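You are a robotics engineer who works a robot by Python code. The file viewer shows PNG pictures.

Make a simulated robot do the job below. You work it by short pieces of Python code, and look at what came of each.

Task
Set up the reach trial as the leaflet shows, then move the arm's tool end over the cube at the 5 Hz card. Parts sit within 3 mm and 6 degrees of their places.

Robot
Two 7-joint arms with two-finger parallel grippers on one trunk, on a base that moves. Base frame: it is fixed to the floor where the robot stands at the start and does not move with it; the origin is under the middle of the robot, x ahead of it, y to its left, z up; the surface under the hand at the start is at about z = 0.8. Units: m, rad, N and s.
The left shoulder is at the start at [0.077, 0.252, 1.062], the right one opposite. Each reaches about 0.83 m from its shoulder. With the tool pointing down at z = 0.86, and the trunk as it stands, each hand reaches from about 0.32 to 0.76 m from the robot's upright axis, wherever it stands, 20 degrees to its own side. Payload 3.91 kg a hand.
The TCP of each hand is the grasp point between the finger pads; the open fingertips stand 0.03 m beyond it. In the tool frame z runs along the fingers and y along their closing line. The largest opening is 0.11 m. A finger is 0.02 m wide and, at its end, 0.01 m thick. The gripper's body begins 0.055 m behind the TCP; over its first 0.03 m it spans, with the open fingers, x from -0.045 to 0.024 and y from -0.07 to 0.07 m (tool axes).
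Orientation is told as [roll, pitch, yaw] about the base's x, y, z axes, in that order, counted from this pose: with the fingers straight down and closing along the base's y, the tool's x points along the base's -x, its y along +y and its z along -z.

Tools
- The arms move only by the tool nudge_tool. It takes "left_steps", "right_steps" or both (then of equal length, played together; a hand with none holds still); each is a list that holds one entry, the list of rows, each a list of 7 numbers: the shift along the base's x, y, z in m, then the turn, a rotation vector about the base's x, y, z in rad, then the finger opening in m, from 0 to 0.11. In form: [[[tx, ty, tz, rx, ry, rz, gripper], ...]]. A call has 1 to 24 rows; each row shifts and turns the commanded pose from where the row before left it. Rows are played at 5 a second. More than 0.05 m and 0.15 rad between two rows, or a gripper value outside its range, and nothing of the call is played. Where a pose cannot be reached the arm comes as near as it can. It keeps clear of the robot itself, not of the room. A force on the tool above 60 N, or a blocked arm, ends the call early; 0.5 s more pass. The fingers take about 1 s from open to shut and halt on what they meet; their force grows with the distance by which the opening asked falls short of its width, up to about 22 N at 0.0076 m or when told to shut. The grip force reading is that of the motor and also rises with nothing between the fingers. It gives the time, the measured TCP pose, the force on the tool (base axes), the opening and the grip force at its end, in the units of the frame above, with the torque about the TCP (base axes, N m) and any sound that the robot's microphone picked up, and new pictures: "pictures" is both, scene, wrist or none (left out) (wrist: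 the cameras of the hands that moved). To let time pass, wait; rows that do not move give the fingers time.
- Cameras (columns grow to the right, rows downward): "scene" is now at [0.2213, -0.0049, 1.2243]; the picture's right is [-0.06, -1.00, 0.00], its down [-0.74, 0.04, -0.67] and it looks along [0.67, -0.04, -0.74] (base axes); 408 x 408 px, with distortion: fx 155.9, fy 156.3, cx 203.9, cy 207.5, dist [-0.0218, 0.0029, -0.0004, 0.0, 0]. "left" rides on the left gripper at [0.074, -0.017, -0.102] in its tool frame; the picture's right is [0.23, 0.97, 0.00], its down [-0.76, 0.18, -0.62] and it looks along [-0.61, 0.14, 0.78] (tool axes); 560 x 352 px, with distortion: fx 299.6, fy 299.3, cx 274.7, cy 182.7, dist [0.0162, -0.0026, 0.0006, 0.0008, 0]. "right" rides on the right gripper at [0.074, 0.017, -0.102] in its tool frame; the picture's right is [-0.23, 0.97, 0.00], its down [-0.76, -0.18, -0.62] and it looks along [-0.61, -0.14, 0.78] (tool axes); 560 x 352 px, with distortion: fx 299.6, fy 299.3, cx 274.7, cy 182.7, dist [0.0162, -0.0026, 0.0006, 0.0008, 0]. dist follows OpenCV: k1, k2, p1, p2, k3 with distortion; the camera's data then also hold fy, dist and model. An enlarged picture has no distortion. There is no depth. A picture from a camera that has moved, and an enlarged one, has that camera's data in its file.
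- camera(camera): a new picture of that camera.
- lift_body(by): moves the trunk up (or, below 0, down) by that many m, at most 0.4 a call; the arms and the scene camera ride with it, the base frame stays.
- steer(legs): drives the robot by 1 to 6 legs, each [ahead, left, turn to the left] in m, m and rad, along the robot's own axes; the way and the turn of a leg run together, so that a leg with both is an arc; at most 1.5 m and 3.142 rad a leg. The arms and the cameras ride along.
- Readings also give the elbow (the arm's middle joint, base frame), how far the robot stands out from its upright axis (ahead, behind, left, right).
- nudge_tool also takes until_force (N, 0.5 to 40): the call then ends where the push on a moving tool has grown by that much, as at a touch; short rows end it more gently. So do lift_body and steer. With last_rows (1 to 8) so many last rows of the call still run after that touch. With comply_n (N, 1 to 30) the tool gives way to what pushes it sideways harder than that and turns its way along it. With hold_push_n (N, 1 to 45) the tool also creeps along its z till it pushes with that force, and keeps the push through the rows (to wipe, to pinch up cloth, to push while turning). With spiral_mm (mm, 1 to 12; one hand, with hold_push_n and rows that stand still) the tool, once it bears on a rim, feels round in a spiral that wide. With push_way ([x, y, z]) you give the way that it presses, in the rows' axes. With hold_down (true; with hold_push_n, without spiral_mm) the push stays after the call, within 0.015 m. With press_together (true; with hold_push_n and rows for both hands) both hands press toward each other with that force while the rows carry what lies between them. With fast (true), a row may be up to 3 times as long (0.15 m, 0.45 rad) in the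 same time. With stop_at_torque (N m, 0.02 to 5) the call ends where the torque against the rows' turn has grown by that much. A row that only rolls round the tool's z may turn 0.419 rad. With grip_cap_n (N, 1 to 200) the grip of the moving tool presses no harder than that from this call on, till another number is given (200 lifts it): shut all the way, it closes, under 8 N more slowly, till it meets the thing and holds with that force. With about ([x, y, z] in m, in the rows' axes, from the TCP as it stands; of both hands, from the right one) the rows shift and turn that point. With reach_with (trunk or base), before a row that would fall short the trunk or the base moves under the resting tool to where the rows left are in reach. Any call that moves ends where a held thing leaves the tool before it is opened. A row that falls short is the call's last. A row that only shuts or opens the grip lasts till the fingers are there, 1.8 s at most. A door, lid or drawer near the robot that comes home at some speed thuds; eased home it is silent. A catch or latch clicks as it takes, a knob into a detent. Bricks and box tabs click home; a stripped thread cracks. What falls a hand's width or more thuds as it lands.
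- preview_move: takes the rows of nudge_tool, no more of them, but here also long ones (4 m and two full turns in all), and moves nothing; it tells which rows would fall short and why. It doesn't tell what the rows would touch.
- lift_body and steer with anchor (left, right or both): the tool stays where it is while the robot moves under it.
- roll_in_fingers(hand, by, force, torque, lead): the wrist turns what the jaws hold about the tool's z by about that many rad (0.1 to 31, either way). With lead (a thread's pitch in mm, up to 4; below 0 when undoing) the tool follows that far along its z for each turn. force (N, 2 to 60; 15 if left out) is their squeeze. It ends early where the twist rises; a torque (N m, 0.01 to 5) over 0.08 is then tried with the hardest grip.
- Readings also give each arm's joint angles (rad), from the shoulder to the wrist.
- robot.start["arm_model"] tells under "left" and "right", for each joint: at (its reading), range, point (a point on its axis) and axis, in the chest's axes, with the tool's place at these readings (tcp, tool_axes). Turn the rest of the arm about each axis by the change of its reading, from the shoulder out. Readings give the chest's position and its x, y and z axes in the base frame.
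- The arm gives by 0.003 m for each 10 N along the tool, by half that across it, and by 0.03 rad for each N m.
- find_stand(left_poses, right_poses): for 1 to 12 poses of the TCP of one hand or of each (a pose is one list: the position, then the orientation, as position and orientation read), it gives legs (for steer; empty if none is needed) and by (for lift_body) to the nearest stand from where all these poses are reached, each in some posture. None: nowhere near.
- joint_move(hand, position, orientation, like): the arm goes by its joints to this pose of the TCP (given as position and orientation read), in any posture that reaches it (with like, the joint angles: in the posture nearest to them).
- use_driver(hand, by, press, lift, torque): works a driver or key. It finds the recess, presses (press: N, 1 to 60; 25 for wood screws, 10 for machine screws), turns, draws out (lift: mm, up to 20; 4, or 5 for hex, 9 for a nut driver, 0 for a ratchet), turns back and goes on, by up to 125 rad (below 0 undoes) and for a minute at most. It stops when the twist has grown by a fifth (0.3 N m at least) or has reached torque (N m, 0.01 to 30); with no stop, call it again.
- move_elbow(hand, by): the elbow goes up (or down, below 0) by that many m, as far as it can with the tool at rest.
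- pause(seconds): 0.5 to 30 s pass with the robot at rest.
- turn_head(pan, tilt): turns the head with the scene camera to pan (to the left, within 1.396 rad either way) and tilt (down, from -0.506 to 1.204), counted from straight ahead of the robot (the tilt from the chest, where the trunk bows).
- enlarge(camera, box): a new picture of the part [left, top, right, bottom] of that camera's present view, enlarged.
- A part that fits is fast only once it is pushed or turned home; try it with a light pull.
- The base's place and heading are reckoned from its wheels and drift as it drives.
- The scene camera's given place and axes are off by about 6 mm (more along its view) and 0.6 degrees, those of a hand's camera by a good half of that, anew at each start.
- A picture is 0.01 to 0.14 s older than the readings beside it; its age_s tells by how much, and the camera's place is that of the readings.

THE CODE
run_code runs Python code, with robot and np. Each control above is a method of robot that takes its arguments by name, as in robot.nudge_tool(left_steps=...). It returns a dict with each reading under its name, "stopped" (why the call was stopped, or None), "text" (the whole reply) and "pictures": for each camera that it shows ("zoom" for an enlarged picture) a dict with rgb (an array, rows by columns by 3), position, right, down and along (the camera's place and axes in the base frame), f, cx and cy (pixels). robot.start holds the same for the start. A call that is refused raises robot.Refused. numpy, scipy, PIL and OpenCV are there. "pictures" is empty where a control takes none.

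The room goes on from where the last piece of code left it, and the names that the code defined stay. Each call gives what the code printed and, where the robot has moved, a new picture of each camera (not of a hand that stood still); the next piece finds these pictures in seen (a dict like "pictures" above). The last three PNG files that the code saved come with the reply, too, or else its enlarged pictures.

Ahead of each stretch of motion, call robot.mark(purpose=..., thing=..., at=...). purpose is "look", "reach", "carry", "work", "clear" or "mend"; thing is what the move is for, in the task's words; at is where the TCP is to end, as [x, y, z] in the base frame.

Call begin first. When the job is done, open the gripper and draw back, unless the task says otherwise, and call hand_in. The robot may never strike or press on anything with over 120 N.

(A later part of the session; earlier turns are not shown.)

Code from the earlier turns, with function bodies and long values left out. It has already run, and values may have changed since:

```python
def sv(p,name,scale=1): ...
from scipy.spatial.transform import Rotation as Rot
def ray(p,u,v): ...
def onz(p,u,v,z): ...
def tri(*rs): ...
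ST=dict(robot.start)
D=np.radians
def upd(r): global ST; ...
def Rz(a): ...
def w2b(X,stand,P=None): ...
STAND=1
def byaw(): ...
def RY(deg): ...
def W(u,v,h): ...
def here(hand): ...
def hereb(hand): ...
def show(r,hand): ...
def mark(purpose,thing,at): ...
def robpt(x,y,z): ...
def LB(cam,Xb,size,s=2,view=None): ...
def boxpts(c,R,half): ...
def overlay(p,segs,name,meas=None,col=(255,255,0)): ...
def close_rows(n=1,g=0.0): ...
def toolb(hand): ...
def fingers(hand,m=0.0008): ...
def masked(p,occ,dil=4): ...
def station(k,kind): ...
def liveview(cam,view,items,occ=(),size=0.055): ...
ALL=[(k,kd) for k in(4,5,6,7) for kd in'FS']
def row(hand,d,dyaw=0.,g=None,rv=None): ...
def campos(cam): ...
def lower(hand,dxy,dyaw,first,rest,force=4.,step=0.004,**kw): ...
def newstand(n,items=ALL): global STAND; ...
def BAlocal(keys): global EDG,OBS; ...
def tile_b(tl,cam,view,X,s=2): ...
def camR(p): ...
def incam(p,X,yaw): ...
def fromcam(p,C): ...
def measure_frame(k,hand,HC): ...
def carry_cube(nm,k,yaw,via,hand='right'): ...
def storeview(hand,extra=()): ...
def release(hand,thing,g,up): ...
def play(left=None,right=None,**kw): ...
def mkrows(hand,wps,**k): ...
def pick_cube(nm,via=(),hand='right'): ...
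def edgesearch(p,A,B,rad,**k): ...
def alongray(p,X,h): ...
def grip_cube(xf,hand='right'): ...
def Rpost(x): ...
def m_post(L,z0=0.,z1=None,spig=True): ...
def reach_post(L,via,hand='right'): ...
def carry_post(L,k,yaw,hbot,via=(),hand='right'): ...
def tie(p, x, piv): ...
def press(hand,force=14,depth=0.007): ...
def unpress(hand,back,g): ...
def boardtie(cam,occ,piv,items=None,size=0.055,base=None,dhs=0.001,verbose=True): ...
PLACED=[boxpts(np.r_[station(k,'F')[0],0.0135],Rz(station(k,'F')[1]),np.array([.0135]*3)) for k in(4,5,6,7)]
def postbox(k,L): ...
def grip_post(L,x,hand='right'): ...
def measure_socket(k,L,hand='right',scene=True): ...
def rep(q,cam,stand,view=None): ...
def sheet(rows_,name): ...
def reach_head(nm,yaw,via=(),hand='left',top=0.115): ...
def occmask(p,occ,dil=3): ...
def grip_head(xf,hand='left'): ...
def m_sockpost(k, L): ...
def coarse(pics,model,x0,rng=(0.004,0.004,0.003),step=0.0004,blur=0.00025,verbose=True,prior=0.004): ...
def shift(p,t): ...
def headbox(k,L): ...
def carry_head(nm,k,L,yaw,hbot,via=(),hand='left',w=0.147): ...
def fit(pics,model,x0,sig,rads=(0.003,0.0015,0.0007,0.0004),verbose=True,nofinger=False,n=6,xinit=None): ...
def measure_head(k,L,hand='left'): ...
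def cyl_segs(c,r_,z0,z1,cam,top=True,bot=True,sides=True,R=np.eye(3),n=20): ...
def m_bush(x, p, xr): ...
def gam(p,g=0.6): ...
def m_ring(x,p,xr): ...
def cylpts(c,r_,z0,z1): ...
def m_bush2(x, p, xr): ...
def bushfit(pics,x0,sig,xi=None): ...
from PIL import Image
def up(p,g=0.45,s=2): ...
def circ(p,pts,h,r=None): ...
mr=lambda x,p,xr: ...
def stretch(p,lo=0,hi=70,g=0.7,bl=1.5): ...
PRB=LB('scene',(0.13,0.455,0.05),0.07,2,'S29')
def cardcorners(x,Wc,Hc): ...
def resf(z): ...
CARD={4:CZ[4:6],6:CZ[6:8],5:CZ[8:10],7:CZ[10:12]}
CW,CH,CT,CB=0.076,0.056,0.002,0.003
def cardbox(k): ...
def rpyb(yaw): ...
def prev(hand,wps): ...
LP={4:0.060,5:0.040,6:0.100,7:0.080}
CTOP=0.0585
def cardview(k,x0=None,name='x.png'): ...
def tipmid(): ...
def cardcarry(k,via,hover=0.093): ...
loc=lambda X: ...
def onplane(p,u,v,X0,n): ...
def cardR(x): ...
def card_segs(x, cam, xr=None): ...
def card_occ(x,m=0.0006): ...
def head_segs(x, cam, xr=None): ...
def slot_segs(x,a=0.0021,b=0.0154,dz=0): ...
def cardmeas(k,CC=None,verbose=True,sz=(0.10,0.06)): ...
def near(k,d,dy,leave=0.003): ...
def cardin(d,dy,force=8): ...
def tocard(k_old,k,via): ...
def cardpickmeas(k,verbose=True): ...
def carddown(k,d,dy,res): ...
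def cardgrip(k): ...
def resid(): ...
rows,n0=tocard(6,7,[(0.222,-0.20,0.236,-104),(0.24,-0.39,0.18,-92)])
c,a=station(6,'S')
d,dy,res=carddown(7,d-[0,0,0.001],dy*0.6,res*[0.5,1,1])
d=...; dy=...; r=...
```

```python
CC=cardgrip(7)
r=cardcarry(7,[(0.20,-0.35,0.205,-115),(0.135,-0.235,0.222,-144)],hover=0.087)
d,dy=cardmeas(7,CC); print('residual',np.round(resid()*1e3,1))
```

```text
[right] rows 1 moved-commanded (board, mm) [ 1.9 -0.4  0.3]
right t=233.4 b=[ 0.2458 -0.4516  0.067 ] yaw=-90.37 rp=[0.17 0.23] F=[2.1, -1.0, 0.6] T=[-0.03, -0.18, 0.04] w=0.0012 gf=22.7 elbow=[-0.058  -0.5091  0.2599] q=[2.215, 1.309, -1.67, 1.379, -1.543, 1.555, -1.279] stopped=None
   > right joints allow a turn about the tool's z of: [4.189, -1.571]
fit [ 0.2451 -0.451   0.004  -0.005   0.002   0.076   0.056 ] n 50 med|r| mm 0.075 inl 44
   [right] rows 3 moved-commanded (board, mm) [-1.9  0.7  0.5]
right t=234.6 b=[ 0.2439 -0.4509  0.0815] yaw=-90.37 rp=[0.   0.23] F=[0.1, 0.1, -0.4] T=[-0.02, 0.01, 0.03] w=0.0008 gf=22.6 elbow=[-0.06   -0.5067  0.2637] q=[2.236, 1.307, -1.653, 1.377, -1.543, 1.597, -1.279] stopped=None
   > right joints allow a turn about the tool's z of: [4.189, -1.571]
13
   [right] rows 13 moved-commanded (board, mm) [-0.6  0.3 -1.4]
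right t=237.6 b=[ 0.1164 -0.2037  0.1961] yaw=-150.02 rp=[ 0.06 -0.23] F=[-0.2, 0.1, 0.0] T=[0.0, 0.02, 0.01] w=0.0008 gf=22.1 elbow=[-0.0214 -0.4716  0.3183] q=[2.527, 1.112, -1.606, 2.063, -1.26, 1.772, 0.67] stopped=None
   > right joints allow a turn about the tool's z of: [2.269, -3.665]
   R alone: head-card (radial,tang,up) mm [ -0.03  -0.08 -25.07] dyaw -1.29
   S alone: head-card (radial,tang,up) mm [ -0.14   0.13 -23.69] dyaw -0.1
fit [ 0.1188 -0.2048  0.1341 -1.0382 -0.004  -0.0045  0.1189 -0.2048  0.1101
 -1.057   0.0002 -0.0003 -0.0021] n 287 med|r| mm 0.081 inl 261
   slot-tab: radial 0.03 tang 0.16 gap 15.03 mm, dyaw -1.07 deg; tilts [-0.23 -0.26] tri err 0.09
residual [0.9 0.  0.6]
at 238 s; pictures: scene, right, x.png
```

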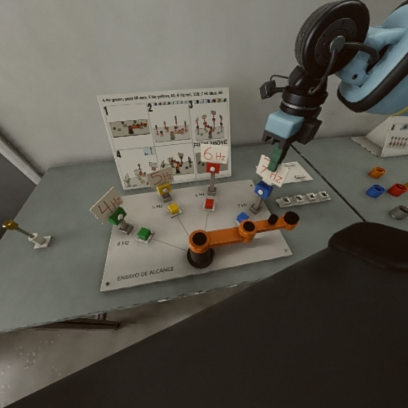

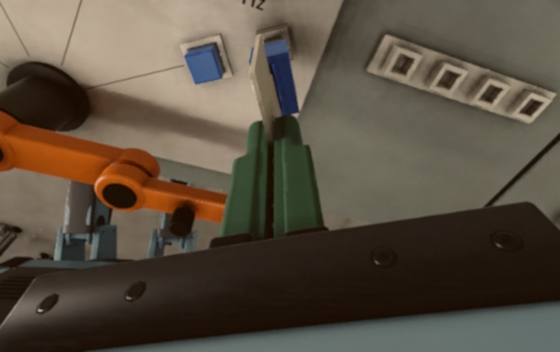

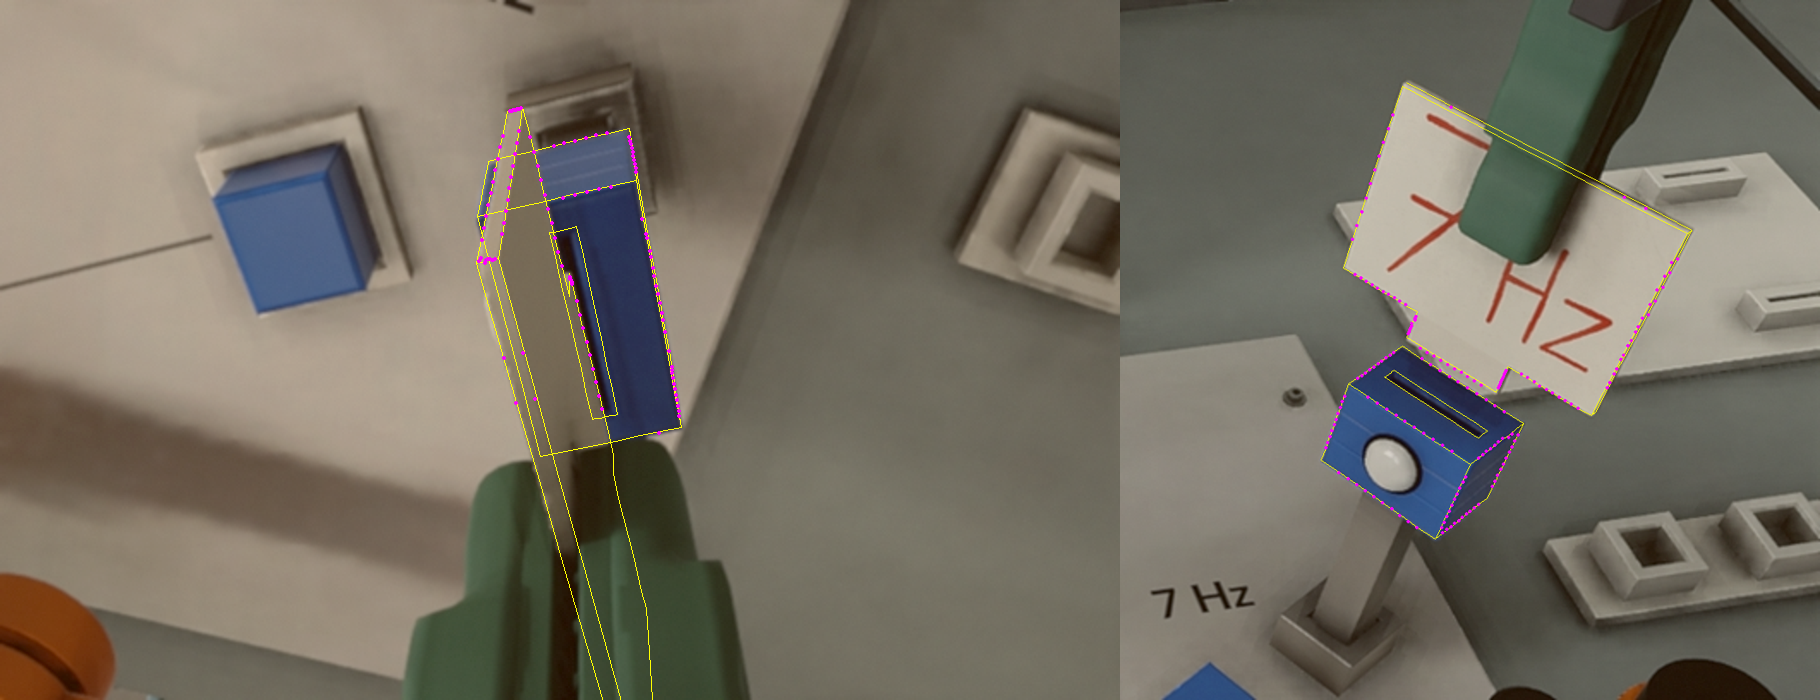

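```python
d,dy=near(7,d-np.r_[resid()[:2]*0.5,0],dy*0.5); print('residual',np.round(resid()*1e3,1))
if np.linalg.norm(d[:2])<0.0016 and 0.0015<-d[2]<0.0055:
    r=cardin(d*[0.8,0.8,1],dy*0.5,force=13)
    d,dy=cardmeas(7,cardmeas.CC,verbose=False)
```

```text
[right] rows 3 moved-commanded (board, mm) [1.5 0.7 1.6]
right t=238.5 b=[ 0.1176 -0.2029  0.1857] yaw=-150.59 rp=[ 0.11 -0.11] F=[-0.2, -0.5, 0.1] T=[0.02, 0.01, -0.01] w=0.0008 gf=22.1 elbow=[-0.0167 -0.4709  0.312 ] q=[2.506, 1.121, -1.611, 2.077, -1.281, 1.752, 0.681] stopped=None
   > right joints allow a turn about the tool's z of: [2.269, -3.665]
   slot-tab: radial -0.04 tang 0.10 gap 4.36 mm, dyaw -0.42 deg; tilts [-0.08 -0.19] tri err 0.05
residual [-0.4 -0.5 -0.7]
   [right] rows 7 moved-commanded (board, mm) [-0.6  0.6  6.3]
right t=240.7 b=[ 0.1171 -0.2022  0.1726] yaw=-150.48 rp=[0.29 0.17] F=[-0.4, 0.1, 2.2] T=[0.0, 0.06, -0.02] w=0.0008 gf=22.1 elbow=[-0.023  -0.4729  0.3083] q=[2.477, 1.127, -1.616, 2.093, -1.311, 1.728, 0.684] stopped=stopped in row 7 (right hand): the force on the tool changed by as much as was asked; the commanded pose now lies on the row's line, as far along as the tool got
   > right joints allow a turn about the tool's z of: [2.269, -3.665]
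   > stopped in row 7 (right hand): the force on the tool changed by as much as was asked; the commanded pose now lies on the row's line, as far along as the tool got
   went (mm): camera [ -0.1  -0.4 -13.5] tcp [ -0.5   0.7 -13.1]
   slot-tab: radial 0.42 tang -0.22 gap -8.57 mm, dyaw -0.36 deg; tilts [-0.06 -0.12] tri err 0.14
at 241 s; pictures: scene, right, x.png
```

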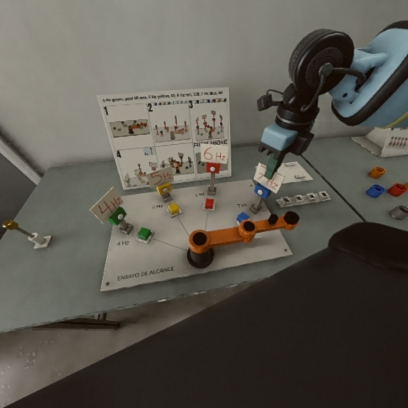

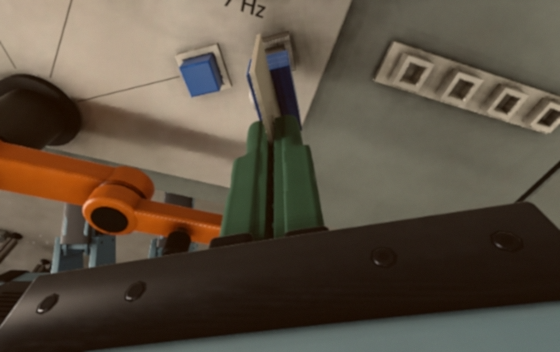

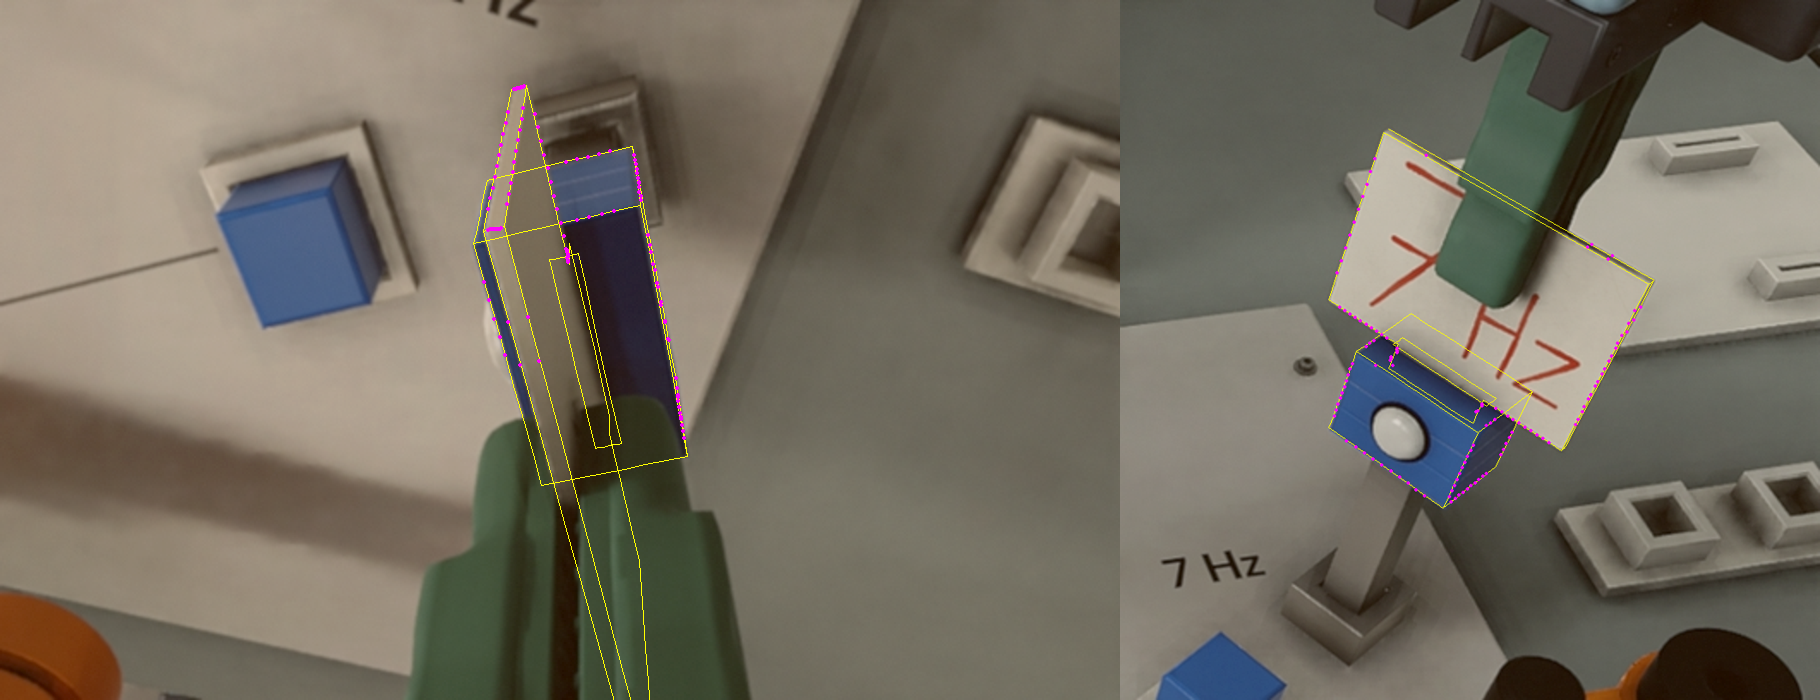

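```python
park=robpt(0.42,-0.45,1.04); p0=hereb('right')[0]
mark('clear','7 Hz card',park)
r=play(right=close_rows(1,0.03))
pb=w2b(park,STAND)
rows=mkrows('right',[(W(p0[0],p0[1],0.228),None),(W(p0[0]+0.004,p0[1]-0.03,0.232),None),(park,RY(-120))],blend=0.025); print(len(rows),pb)
r=play(right=rows); show(r,'right')
PRL=LB('left',(0.13,0.455,0.05),0.07,2); PRA=LB('scene',(0.13,0.455,0.05),0.07,2)
sheet([[Image.fromarray(gam(PRL,0.8)['rgb']).resize((1120,700)),Image.fromarray(gam(PRA,0.8)['rgb']).resize((700,700))]],'x.png')
c,a=station(7,'S'); sv(gam(LB('scene',np.r_[c,0.10],0.09,2),0.8),'y.png')
```

```text
[right] rows 1 moved-commanded (board, mm) [ 0.7  0.1 -1.8]
8 [ 0.142  -0.3486  0.226 ]
   [right] rows 8 moved-commanded (board, mm) [ 0.1 -0.6  1. ]
right t=243.3 b=[ 0.1427 -0.3483  0.2252] yaw=-120.05 rp=[-0.17 -0.34] F=[-0.1, -0.3, -0.2] T=[0.0, 0.01, -0.03] w=0.0299 gf=0.1 elbow=[-0.0805 -0.5231  0.2904] q=[2.552, 1.361, -1.539, 1.854, -1.349, 1.972, -0.291] stopped=None
   > right joints allow a turn about the tool's z of: [3.316, -2.618]
at 243 s; pictures: scene, right, x.png, y.png
```

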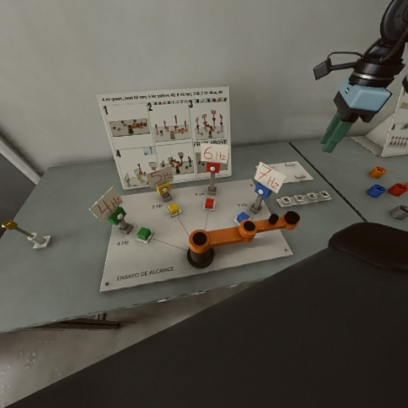

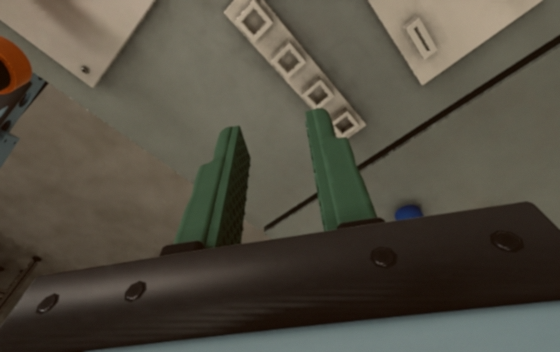

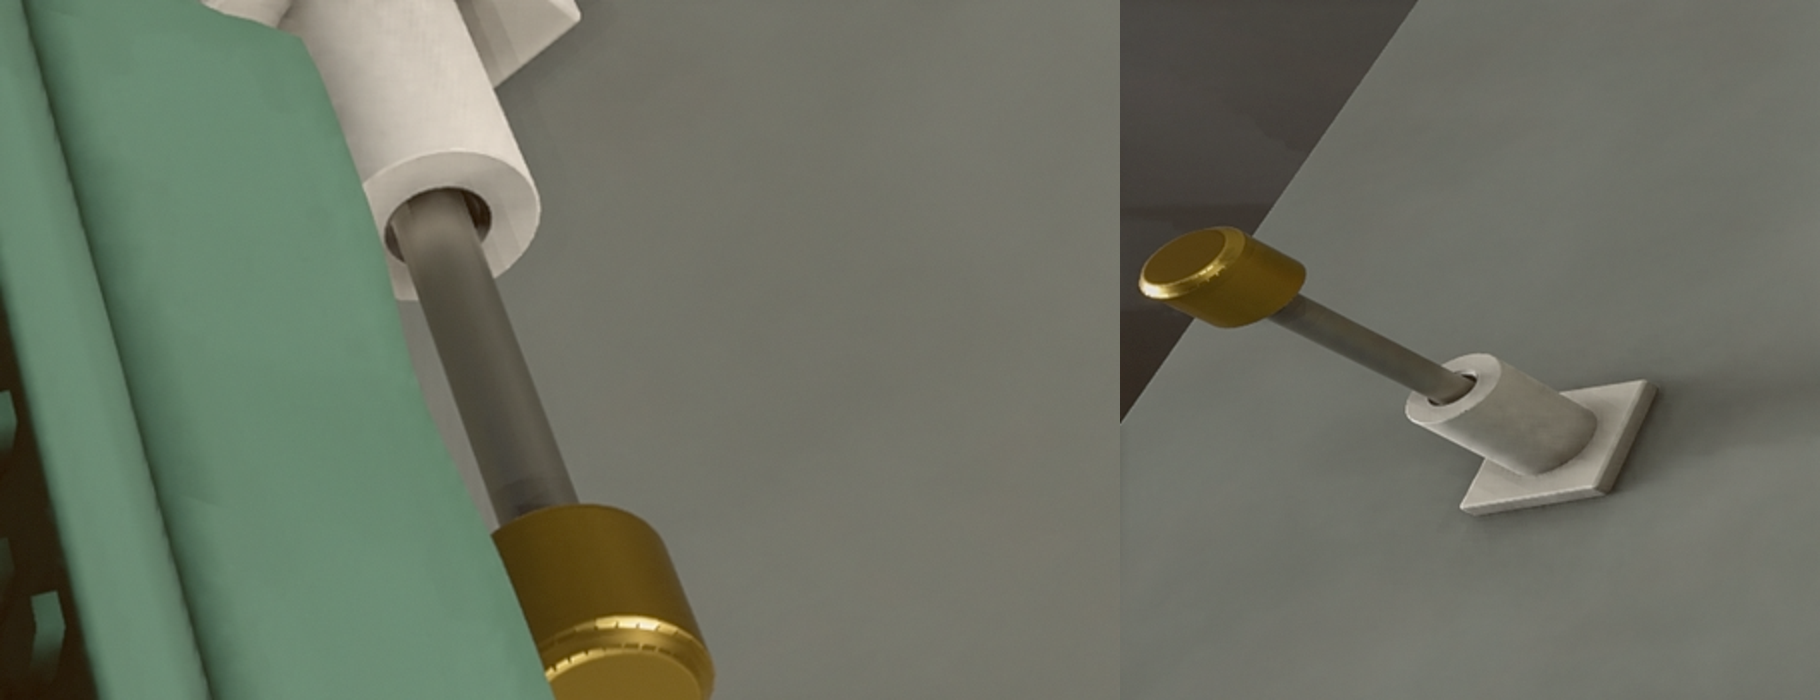

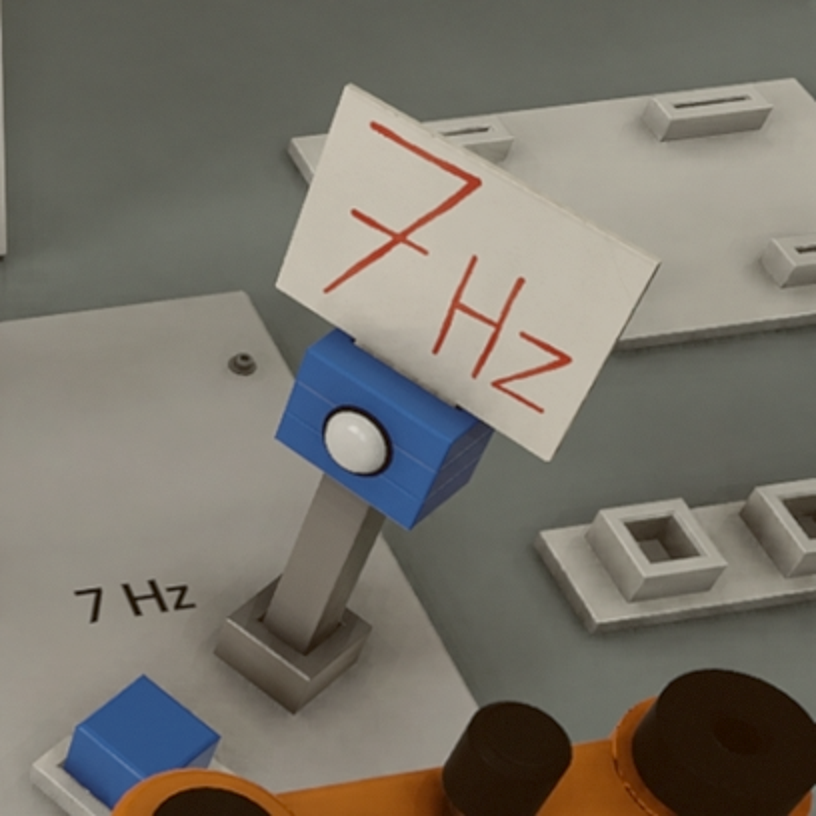

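```python
PRL=LB('left',(0.13,0.455,0.055),0.11,2)
s=816/700
hole=tri(ray(PRA,(1452-1120)*s,387*s),ray(PRB,475,479)); print(hole)
topk=tri(ray(PRA,(1186-1120)*s,256*s),ray(PRB,297,293)); print(topk)
def m_probe(x,p,xr):
    # x: top centre (3), knob radius, knob height, rod radius, tilts(2), visible rod end below the top
    R=Rot.from_rotvec([-x[7],x[6],0]).as_matrix(); cam=p['position']
    S=cyl_segs(x[:3],x[3],-x[4],-0.002,cam,top=False,R=R)
    S+=cyl_segs(x[:3],x[3]-0.002,0,0,cam,bot=False,sides=False,R=R,n=14)
    S+=cyl_segs(x[:3],x[5],-xr[8],-x[4]-0.012,cam,top=False,bot=False,R=R)
    return S
def m_hold(x,p,xr):
    cam=p['position']; return cyl_segs(x[:3],x[3],-0.028,0,cam,bot=False)+cyl_segs(x[:3],x[4],0,0,cam,bot=False,sides=False,n=12)
sv(gam(PRL,0.8),'x.png')
```

```text
(array([0.1242, 0.4506, 0.0288]), [0.00014423073334339298, 0.0001442307333433264])
(array([0.1237, 0.4527, 0.0987]), [6.839407596730299e-05, 6.839407596724424e-05])
at 243 s; pictures: x.png
```

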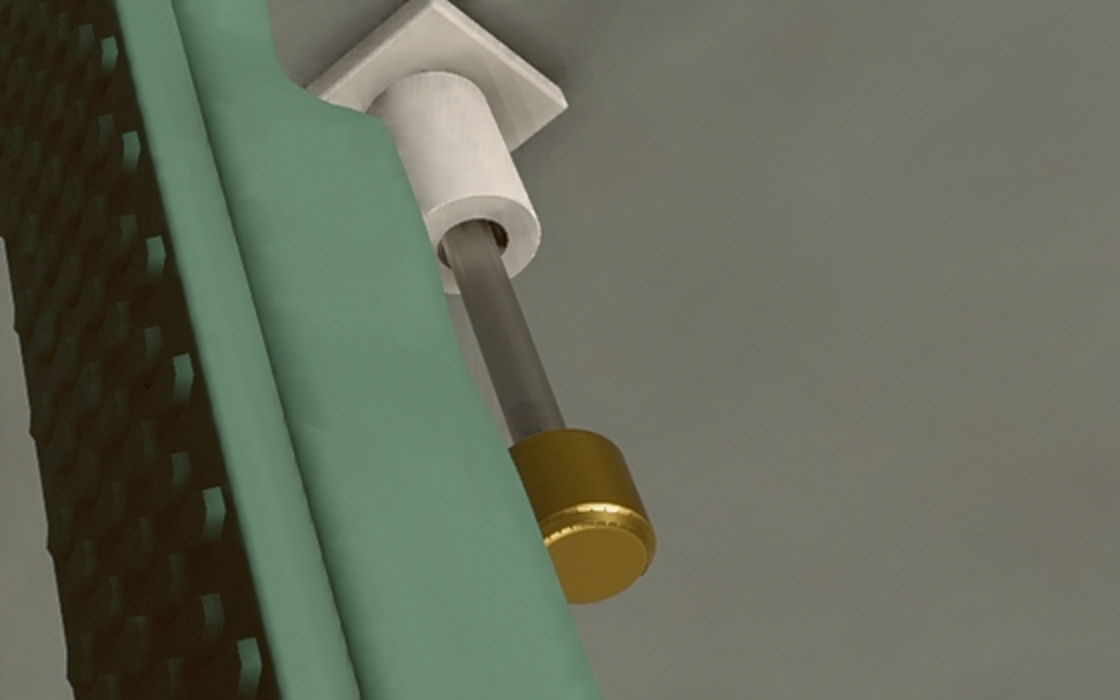

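```python
hole=tri(ray(PRA,(1452-1120)*s,387*s),ray(PRB,475,479),ray(PRL,473,247)); print(hole)
topk=tri(ray(PRA,(1186-1120)*s,256*s),ray(PRB,297,293),ray(PRL,590,564)); print(topk)
pl=masked(PRL,fingers('left'))
pics=[pl,PRA,PRB]
xp=fit(pics,m_probe,[*topk[0],0.0105,0.02,0.0035,0,0,0.06],[.004,.004,.004,.002,.004,.001,.02,.02,1e-6],rads=(0.002,0.001,0.0006),n=6)
ims=[overlay(gam(p,0.8),m_probe(xp,p,xp),None,m) for p,m in zip(pics,fit.meas)]
xh=fit(pics,m_hold,[*hole[0],0.01,0.005],[.004,.004,.004,.002,.002],rads=(0.002,0.001,0.0006),n=6)
sheet([[ims[0].crop((250,0,850,700)),ims[1].resize((700,700)),ims[2].resize((700,700))]],'x.png')
```

```text
(array([0.1247, 0.451 , 0.0286]), [0.0001038182854155937, 0.0003861501432901193, 0.0004858532129845319])
(array([0.1227, 0.451 , 0.0999]), [0.00015284600824614416, 5.796913127801455e-05, 0.00016319906600994314])
fit [ 0.1222  0.451   0.1003  0.01    0.0202  0.0039 -0.0315 -0.0173  0.06  ] n 285 med|r| mm 0.103 inl 232
fit [0.1248 0.4514 0.0279 0.0111 0.0058] n 358 med|r| mm 0.112 inl 292
at 243 s; pictures: x.png
```

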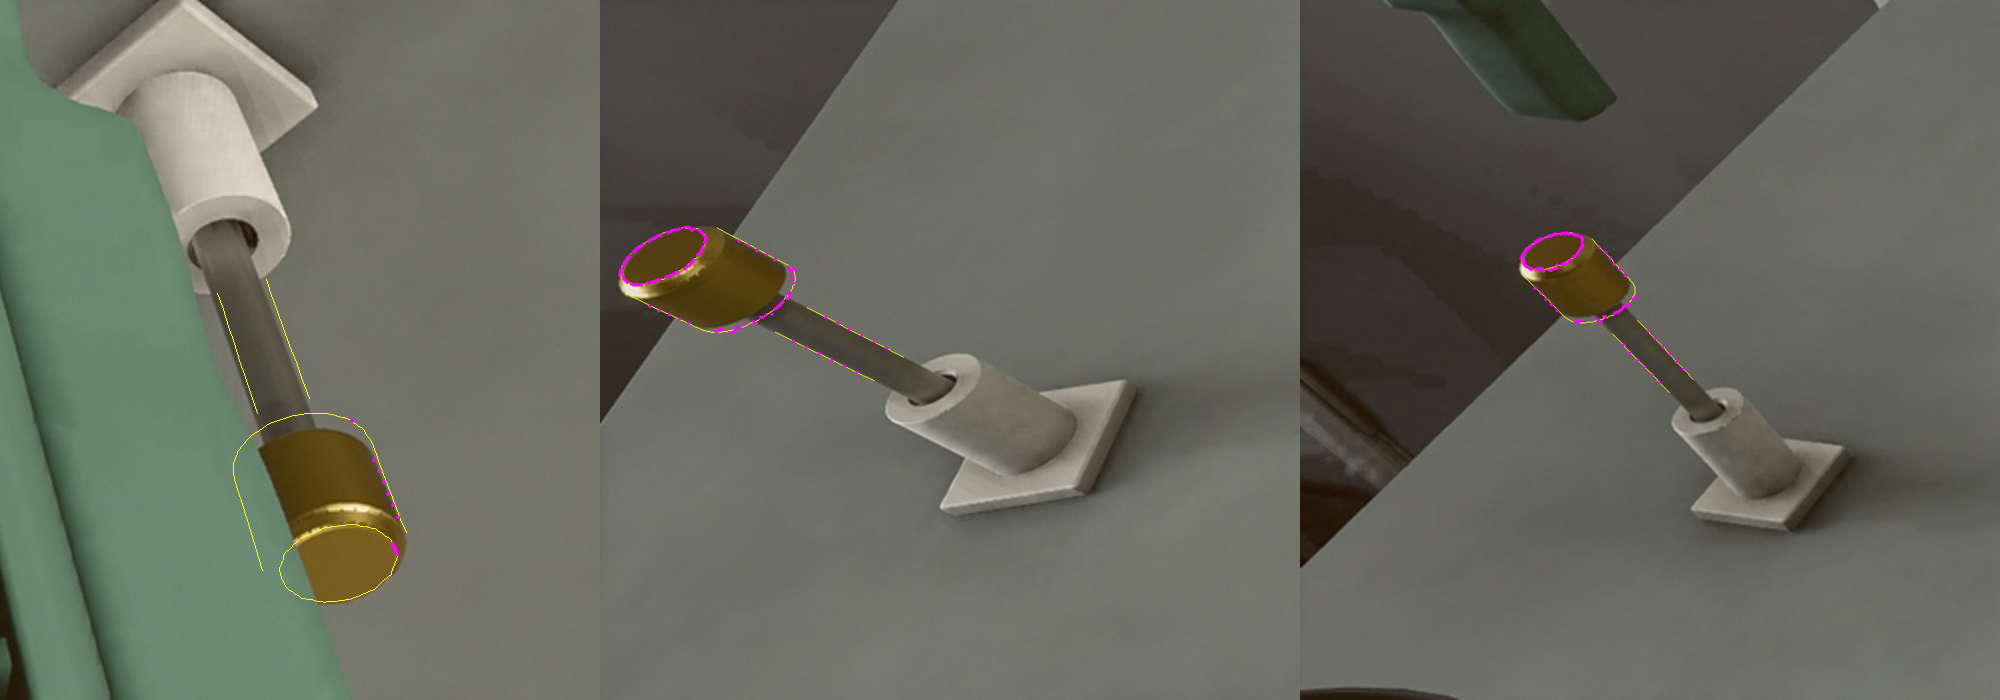

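```python
HOLD=np.array([0.1248,0.4514]); PTOP=0.100
mark('reach','probe',W(*HOLD,PTOP+0.014))
r=robot.steer(legs=[[0,0,float(D(-26))]]); upd(r); print(r['stopped'],ST['robot x, y, heading'])
r=robot.turn_head(pan=0.4,tilt=0.9); upd(r)
CMD={h:here(h) for h in('left','right')}
def cardocc(k): c,a=station(k,'S'); return boxpts(np.r_[c,LP[k]+0.031+CH/2],Rz(a),np.array([0.003,CW/2+0.002,CH/2+0.002]))
PLACED=list(PLACED)+[cardocc(k) for k in(4,5,6,7)]
newstand(5); liveview('scene','S31',ALL,PLACED); BAlocal(['bd5','vS31'])
print(hereb('left'),hereb('right'))
PRB2=LB('scene',(0.125,0.451,0.05),0.07,2,'S31')
xh2=fit([PRB2],m_hold,xh,[.004,.004,1e-5,1e-5,1e-5],rads=(0.003,0.002,0.001,0.0006),n=6)
overlay(gam(PRB2,0.8),m_hold(xh2,PRB2,xh2),'x.png',fit.meas[0])
```

```text
None [0.1827, 0.2213, -0.523]
coarse [0.001 0.005 0.008] 297.16471460430176 [193.4026 262.2034]
S31 [4, 2, 4, 4, 2, 3, 0, 3]
Traceback (most recent call last):
  File "code135", line 8, in <module>
    newstand(5); liveview('scene','S31',ALL,PLACED); BAlocal(['bd5','vS31'])
                                                     ~~~~~~~^^^^^^^^^^^^^^^^
  File "code40", line 31, in BAlocal
    try: s,SD=BA(keys)
              ~~^^^^^^
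  File "code18", line 59, in BA
    s=least_squares(lambda x:resid(un(x)),np.concatenate([PAR[k] for k in keys]),x_scale=0.001,loss=loss,f_scale=1.5,max_nfev=30)
  File "code18", line 59, in <lambda>
    s=least_squares(lambda x:resid(un(x)),np.concatenate([PAR[k] for k in keys]),x_scale=0.001,loss=loss,f_scale=1.5,max_nfev=30)
                             ~~~~~^^^^^^^
TypeError: resid() takes 0 positional arguments but 1 was given
at 246 s; pictures: scene, right, left, 1309_zoom.png, 1310_zoom.png, 1311_zoom.png
```

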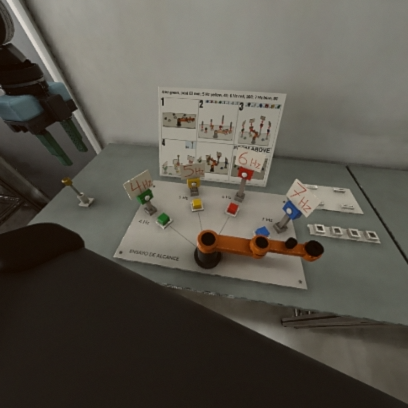

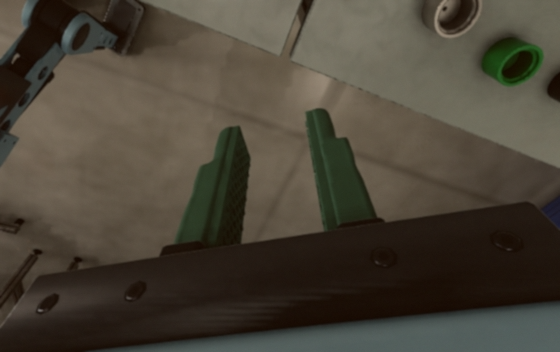

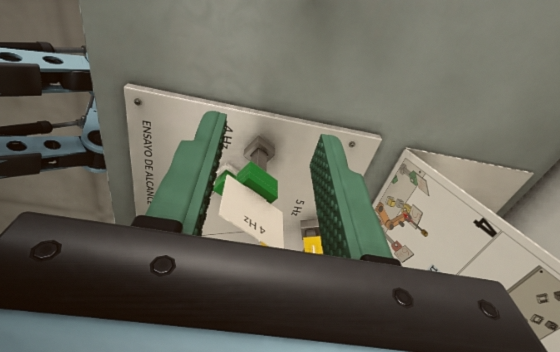

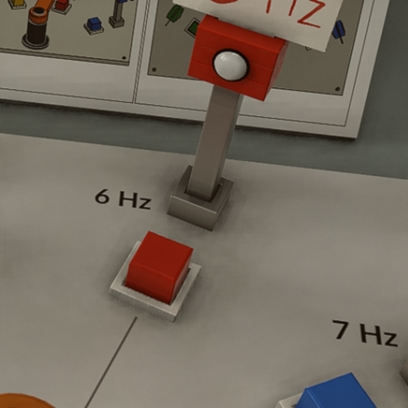

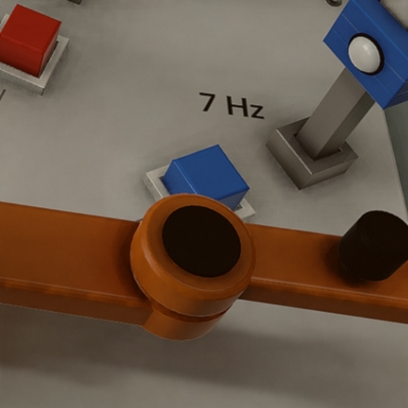

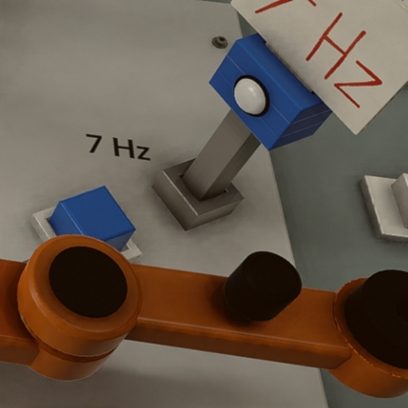

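```python
import linecache,re
def lagres(hand): return (CMD[hand][0]-here(hand)[0])@Rz(byaw())
found=[]
for fn in sorted([k for k in linecache.cache if str(k).startswith('code')],key=lambda s:int(re.sub(r'\D','',s) or 0)):
    src=''.join(linecache.getlines(fn))
    if re.search(r'^def resid\(',src,re.M): found.append(fn)
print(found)
import ast
for fn in found:
    src=''.join(linecache.getlines(fn))
    for n in ast.parse(src).body:
        if isinstance(n,ast.FunctionDef) and n.name=='resid': print(fn); print(ast.get_source_segment(src,n))
```

```text
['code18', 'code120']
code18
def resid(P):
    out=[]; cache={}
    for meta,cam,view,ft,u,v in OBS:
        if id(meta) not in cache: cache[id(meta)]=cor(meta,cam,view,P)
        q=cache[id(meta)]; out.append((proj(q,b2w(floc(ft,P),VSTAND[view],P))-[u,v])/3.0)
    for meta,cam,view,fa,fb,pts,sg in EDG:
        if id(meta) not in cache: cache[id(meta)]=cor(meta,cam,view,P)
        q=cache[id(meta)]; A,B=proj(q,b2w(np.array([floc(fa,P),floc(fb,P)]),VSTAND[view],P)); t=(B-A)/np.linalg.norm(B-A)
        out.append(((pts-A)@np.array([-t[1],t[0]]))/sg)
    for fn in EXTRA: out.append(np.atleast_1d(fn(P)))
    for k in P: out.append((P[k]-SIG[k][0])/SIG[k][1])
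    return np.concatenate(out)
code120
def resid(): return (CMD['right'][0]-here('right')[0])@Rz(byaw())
at 246 s; pictures: none, as the robot has not moved
```

```python
src=''.join(linecache.getlines('code18'))
for n in ast.parse(src).body:
    if isinstance(n,ast.FunctionDef) and n.name=='resid': exec(ast.get_source_segment(src,n),globals())
BAlocal(['bd5','vS31'])
print(hereb('left'),hereb('right'))
PRB2=LB('scene',(0.125,0.451,0.05),0.07,2,'S31')
xh2=fit([PRB2],m_hold,xh,[.004,.004,1e-5,1e-5,1e-5],rads=(0.003,0.002,0.001,0.0006),n=6)
overlay(gam(PRB2,0.8),m_hold(xh2,PRB2,xh2),'x.png',fit.meas[0])
print(prev('left',[(W(*HOLD,0.145),RY(-90)),(W(*HOLD,0.112),RY(-90)),(W(*HOLD,0.17),RY(-90)),(W(0.03,0.25,0.27),RY(-90)),(W(0,-0.21,0.27),RY(-90)),(W(0,-0.21,0.158),RY(-90))]))
```

```text
bd5 [ 531.37  117.81 -287.68] [1.06 1.22 1.72]
vS31 [ 0.    0.07  0.09  0.77 -0.52  0.41] [1.   0.81 0.67 0.82 1.39 1.43]
(array([0.106 , 0.3328, 0.2246]), np.float64(-90.25931037311064)) (array([-0.0627, -0.5359,  0.2254]), np.float64(-145.9508080598267))
fit [0.1249 0.4519 0.0279 0.0111 0.0058] n 155 med|r| mm 0.106 inl 130
every row is in reach
at 246 s; pictures: scene, x.png
```

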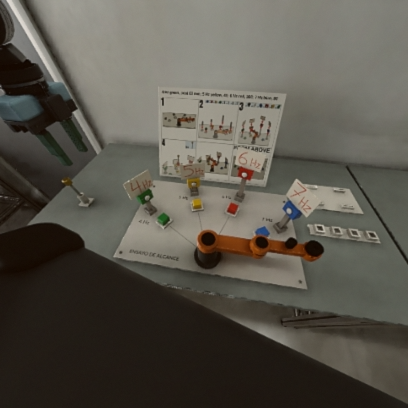

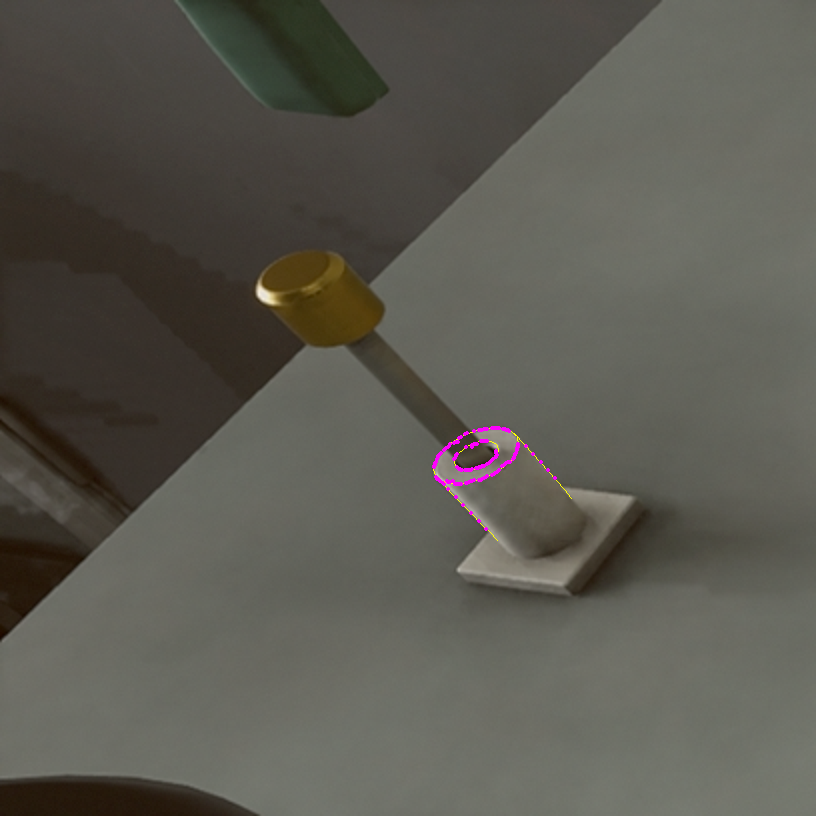

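```python
HOLD=np.array([0.1248,0.4516])
mark('reach','probe',W(*HOLD,0.1145))
rows=mkrows('left',[(W(0.122,0.44,0.18),RY(-90),0.036),(W(*HOLD,0.141),RY(-90),0.036)],blend=0.04); print(len(rows))
r=play(left=rows); show(r,'left')
zl=LB('left',(*HOLD,0.07),0.075,2); zs=LB('scene',(*HOLD,0.07),0.07,2)
sv(gam(zl,0.8),'x.png'); sv(gam(zs,0.8),'y.png')
```

```text
6
   [left] rows 6 moved-commanded (board, mm) [ 1.4  1.1 -0.4]
left t=248.0 b=[0.1262 0.4527 0.1406] yaw=-89.92 rp=[-0.29 -0.06] F=[-0.2, -0.2, -0.5] T=[-0.01, 0.02, -0.01] w=0.0361 gf=0.2 elbow=[-0.1552  0.5546  0.2522] q=[2.241, 1.655, -1.422, 1.857, 1.637, -1.82, -1.122] stopped=None
   > left joints allow a turn about the tool's z of: [1.745, -4.014]
at 248 s; pictures: scene, left, x.png, y.png
```

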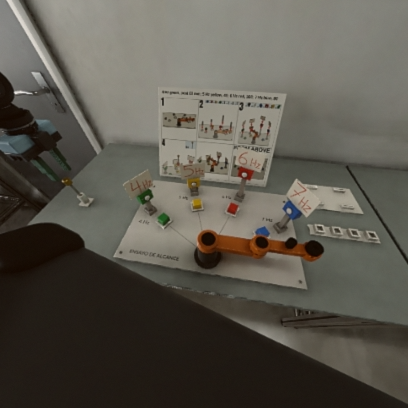

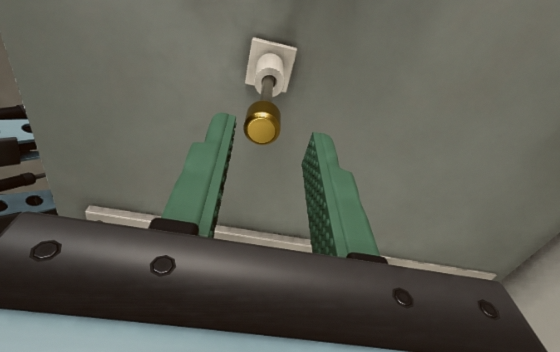

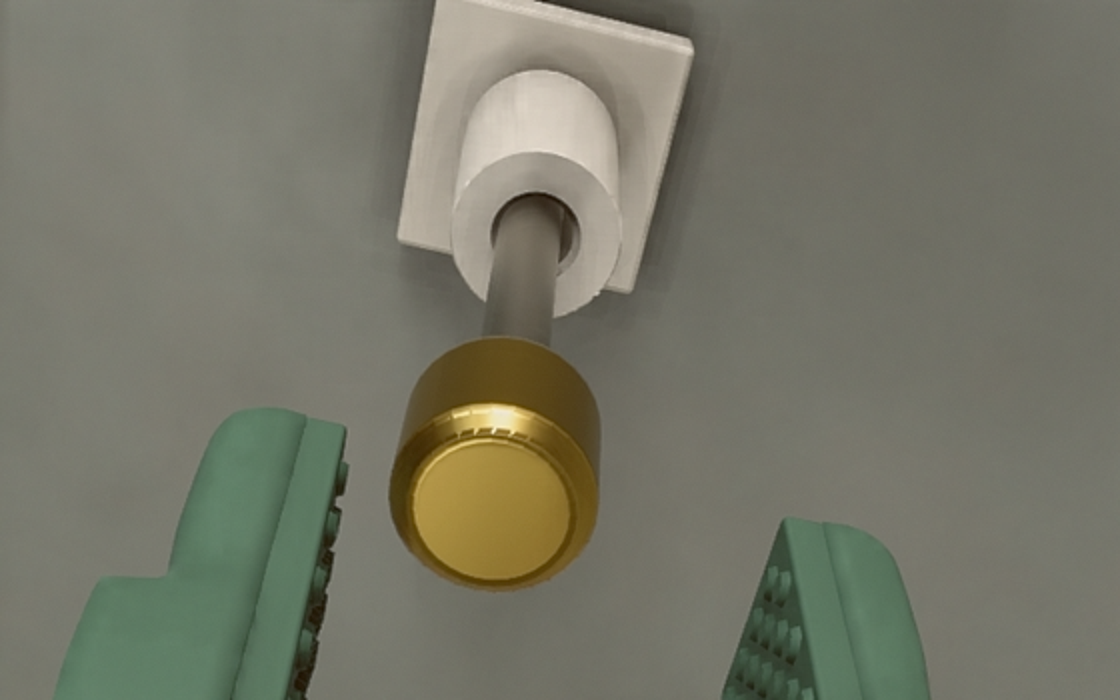

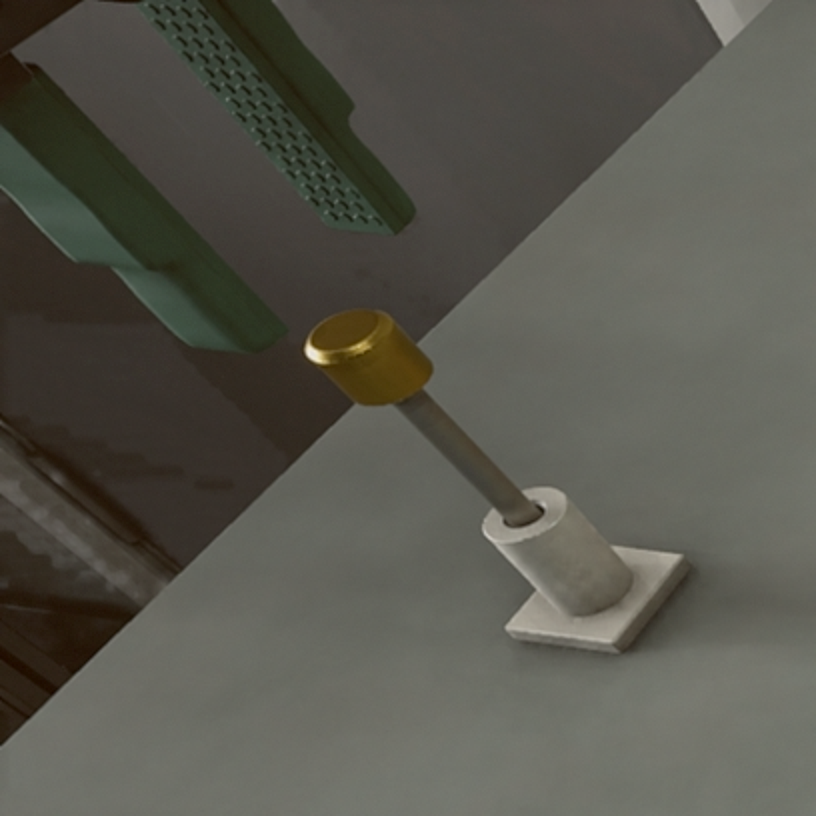

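```python
P,R=toolb('left'); htip=P[2]-0.030
B1=onz(zl,346,428,htip); B2=onz(zl,785,518,htip); print('tips',B1,B2,'mid',(B1+B2)/2,'gap',np.linalg.norm(B1-B2),'tool',P)
KH=0.018
def m_probe(x,p,xr):
    R=Rot.from_rotvec([-x[7],x[6],0]).as_matrix(); cam=p['position']
    S=cyl_segs(x[:3],x[3],-x[4],-0.002,cam,top=False,R=R)
    # far half of the knob's upper rim is a silhouette
    d=(cam-np.array(xr[:3]))@R; az=np.arctan2(d[1],d[0]); t=np.linspace(az+np.pi/2+0.2,az+3*np.pi/2-0.2,8); Q=lambda t,r_,z:np.array(x[:3])+R@np.array([r_*np.cos(t),r_*np.sin(t),z])
    el=np.arctan2(d[2],np.hypot(d[0],d[1]))
    r_,z_=(x[3],-0.002) if el>np.pi/4 else (x[3]-0.002,0)
    S+=[(Q(a_,r_,z_),Q(b_,r_,z_)) for a_,b_ in zip(t[:-1],t[1:])]
    S+=cyl_segs(x[:3],x[5],-xr[8],-xr[4]-(x[3]-0)*np.tan(el)-0.001 if False else -xr[4]-0.0095*np.tan(el)-0.001,cam,top=False,bot=False,R=R)
    return S
pl=masked(zl,fingers('left')); ps=masked(zs,fingers('left'))
oc=[cylpts([0.123,0.451,0.1],0.0115,-0.02,0.001),cylpts([0.124,0.4515,0.082],0.0055,-0.054,0)]
hl=fit([masked(zl,oc)],m_hold,coarse([masked(zl,oc)],m_hold,xh,rng=(0.004,0.004,0)),[.004,.004,1e-5,1e-5,1e-5],rads=(0.001,0.0006,0.0004))
hs=fit([zs],m_hold,coarse([zs],m_hold,xh,rng=(0.004,0.004,0)),[.004,.004,1e-5,1e-5,1e-5],rads=(0.001,0.0006))
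ps=shift(ps,hl[:3]-hs[:3])
xp=fit([pl,ps],m_probe,[hl[0]-0.0025,hl[1],0.1,0.010,KH,0.0039,-0.025,0,0.068],[.004,.004,.003,.001,.002,.001,.02,.02,1e-6],rads=(0.0015,0.001,0.0006,0.0004),n=6)
print('lean deg',np.degrees(xp[6:8]))
ims=[overlay(gam(p,0.8),m_probe(xp,p,xp)+m_hold(hl,p,hl),None,m) for p,m in zip([pl,ps],fit.meas)]
sheet([[ims[0].crop((200,0,900,700)),ims[1].resize((700,700))]],'x.png')
```

```text
tips [0.1063 0.4607 0.1106] [0.1452 0.4608 0.1106] mid [0.1258 0.4608 0.1106] gap 0.03886158928541779 tool [0.1262 0.4527 0.1406]
   coarse [-1.2 -1.6  0. ] score 0.633 median 0.357 n 42
fit [0.1236 0.4498 0.0279 0.0111 0.0058] n 110 med|r| mm 0.141 inl 94
   coarse [-1.2 -0.8  0. ] score 0.671 median 0.343 n 84
fit [0.1243 0.451  0.0279 0.0111 0.0058] n 151 med|r| mm 0.116 inl 126
fit [ 0.1207  0.4499  0.1003  0.01    0.0179  0.004  -0.0292  0.0122  0.068 ] n 228 med|r| mm 0.095 inl 204
lean deg [-1.6722  0.6968]
at 248 s; pictures: x.png
```

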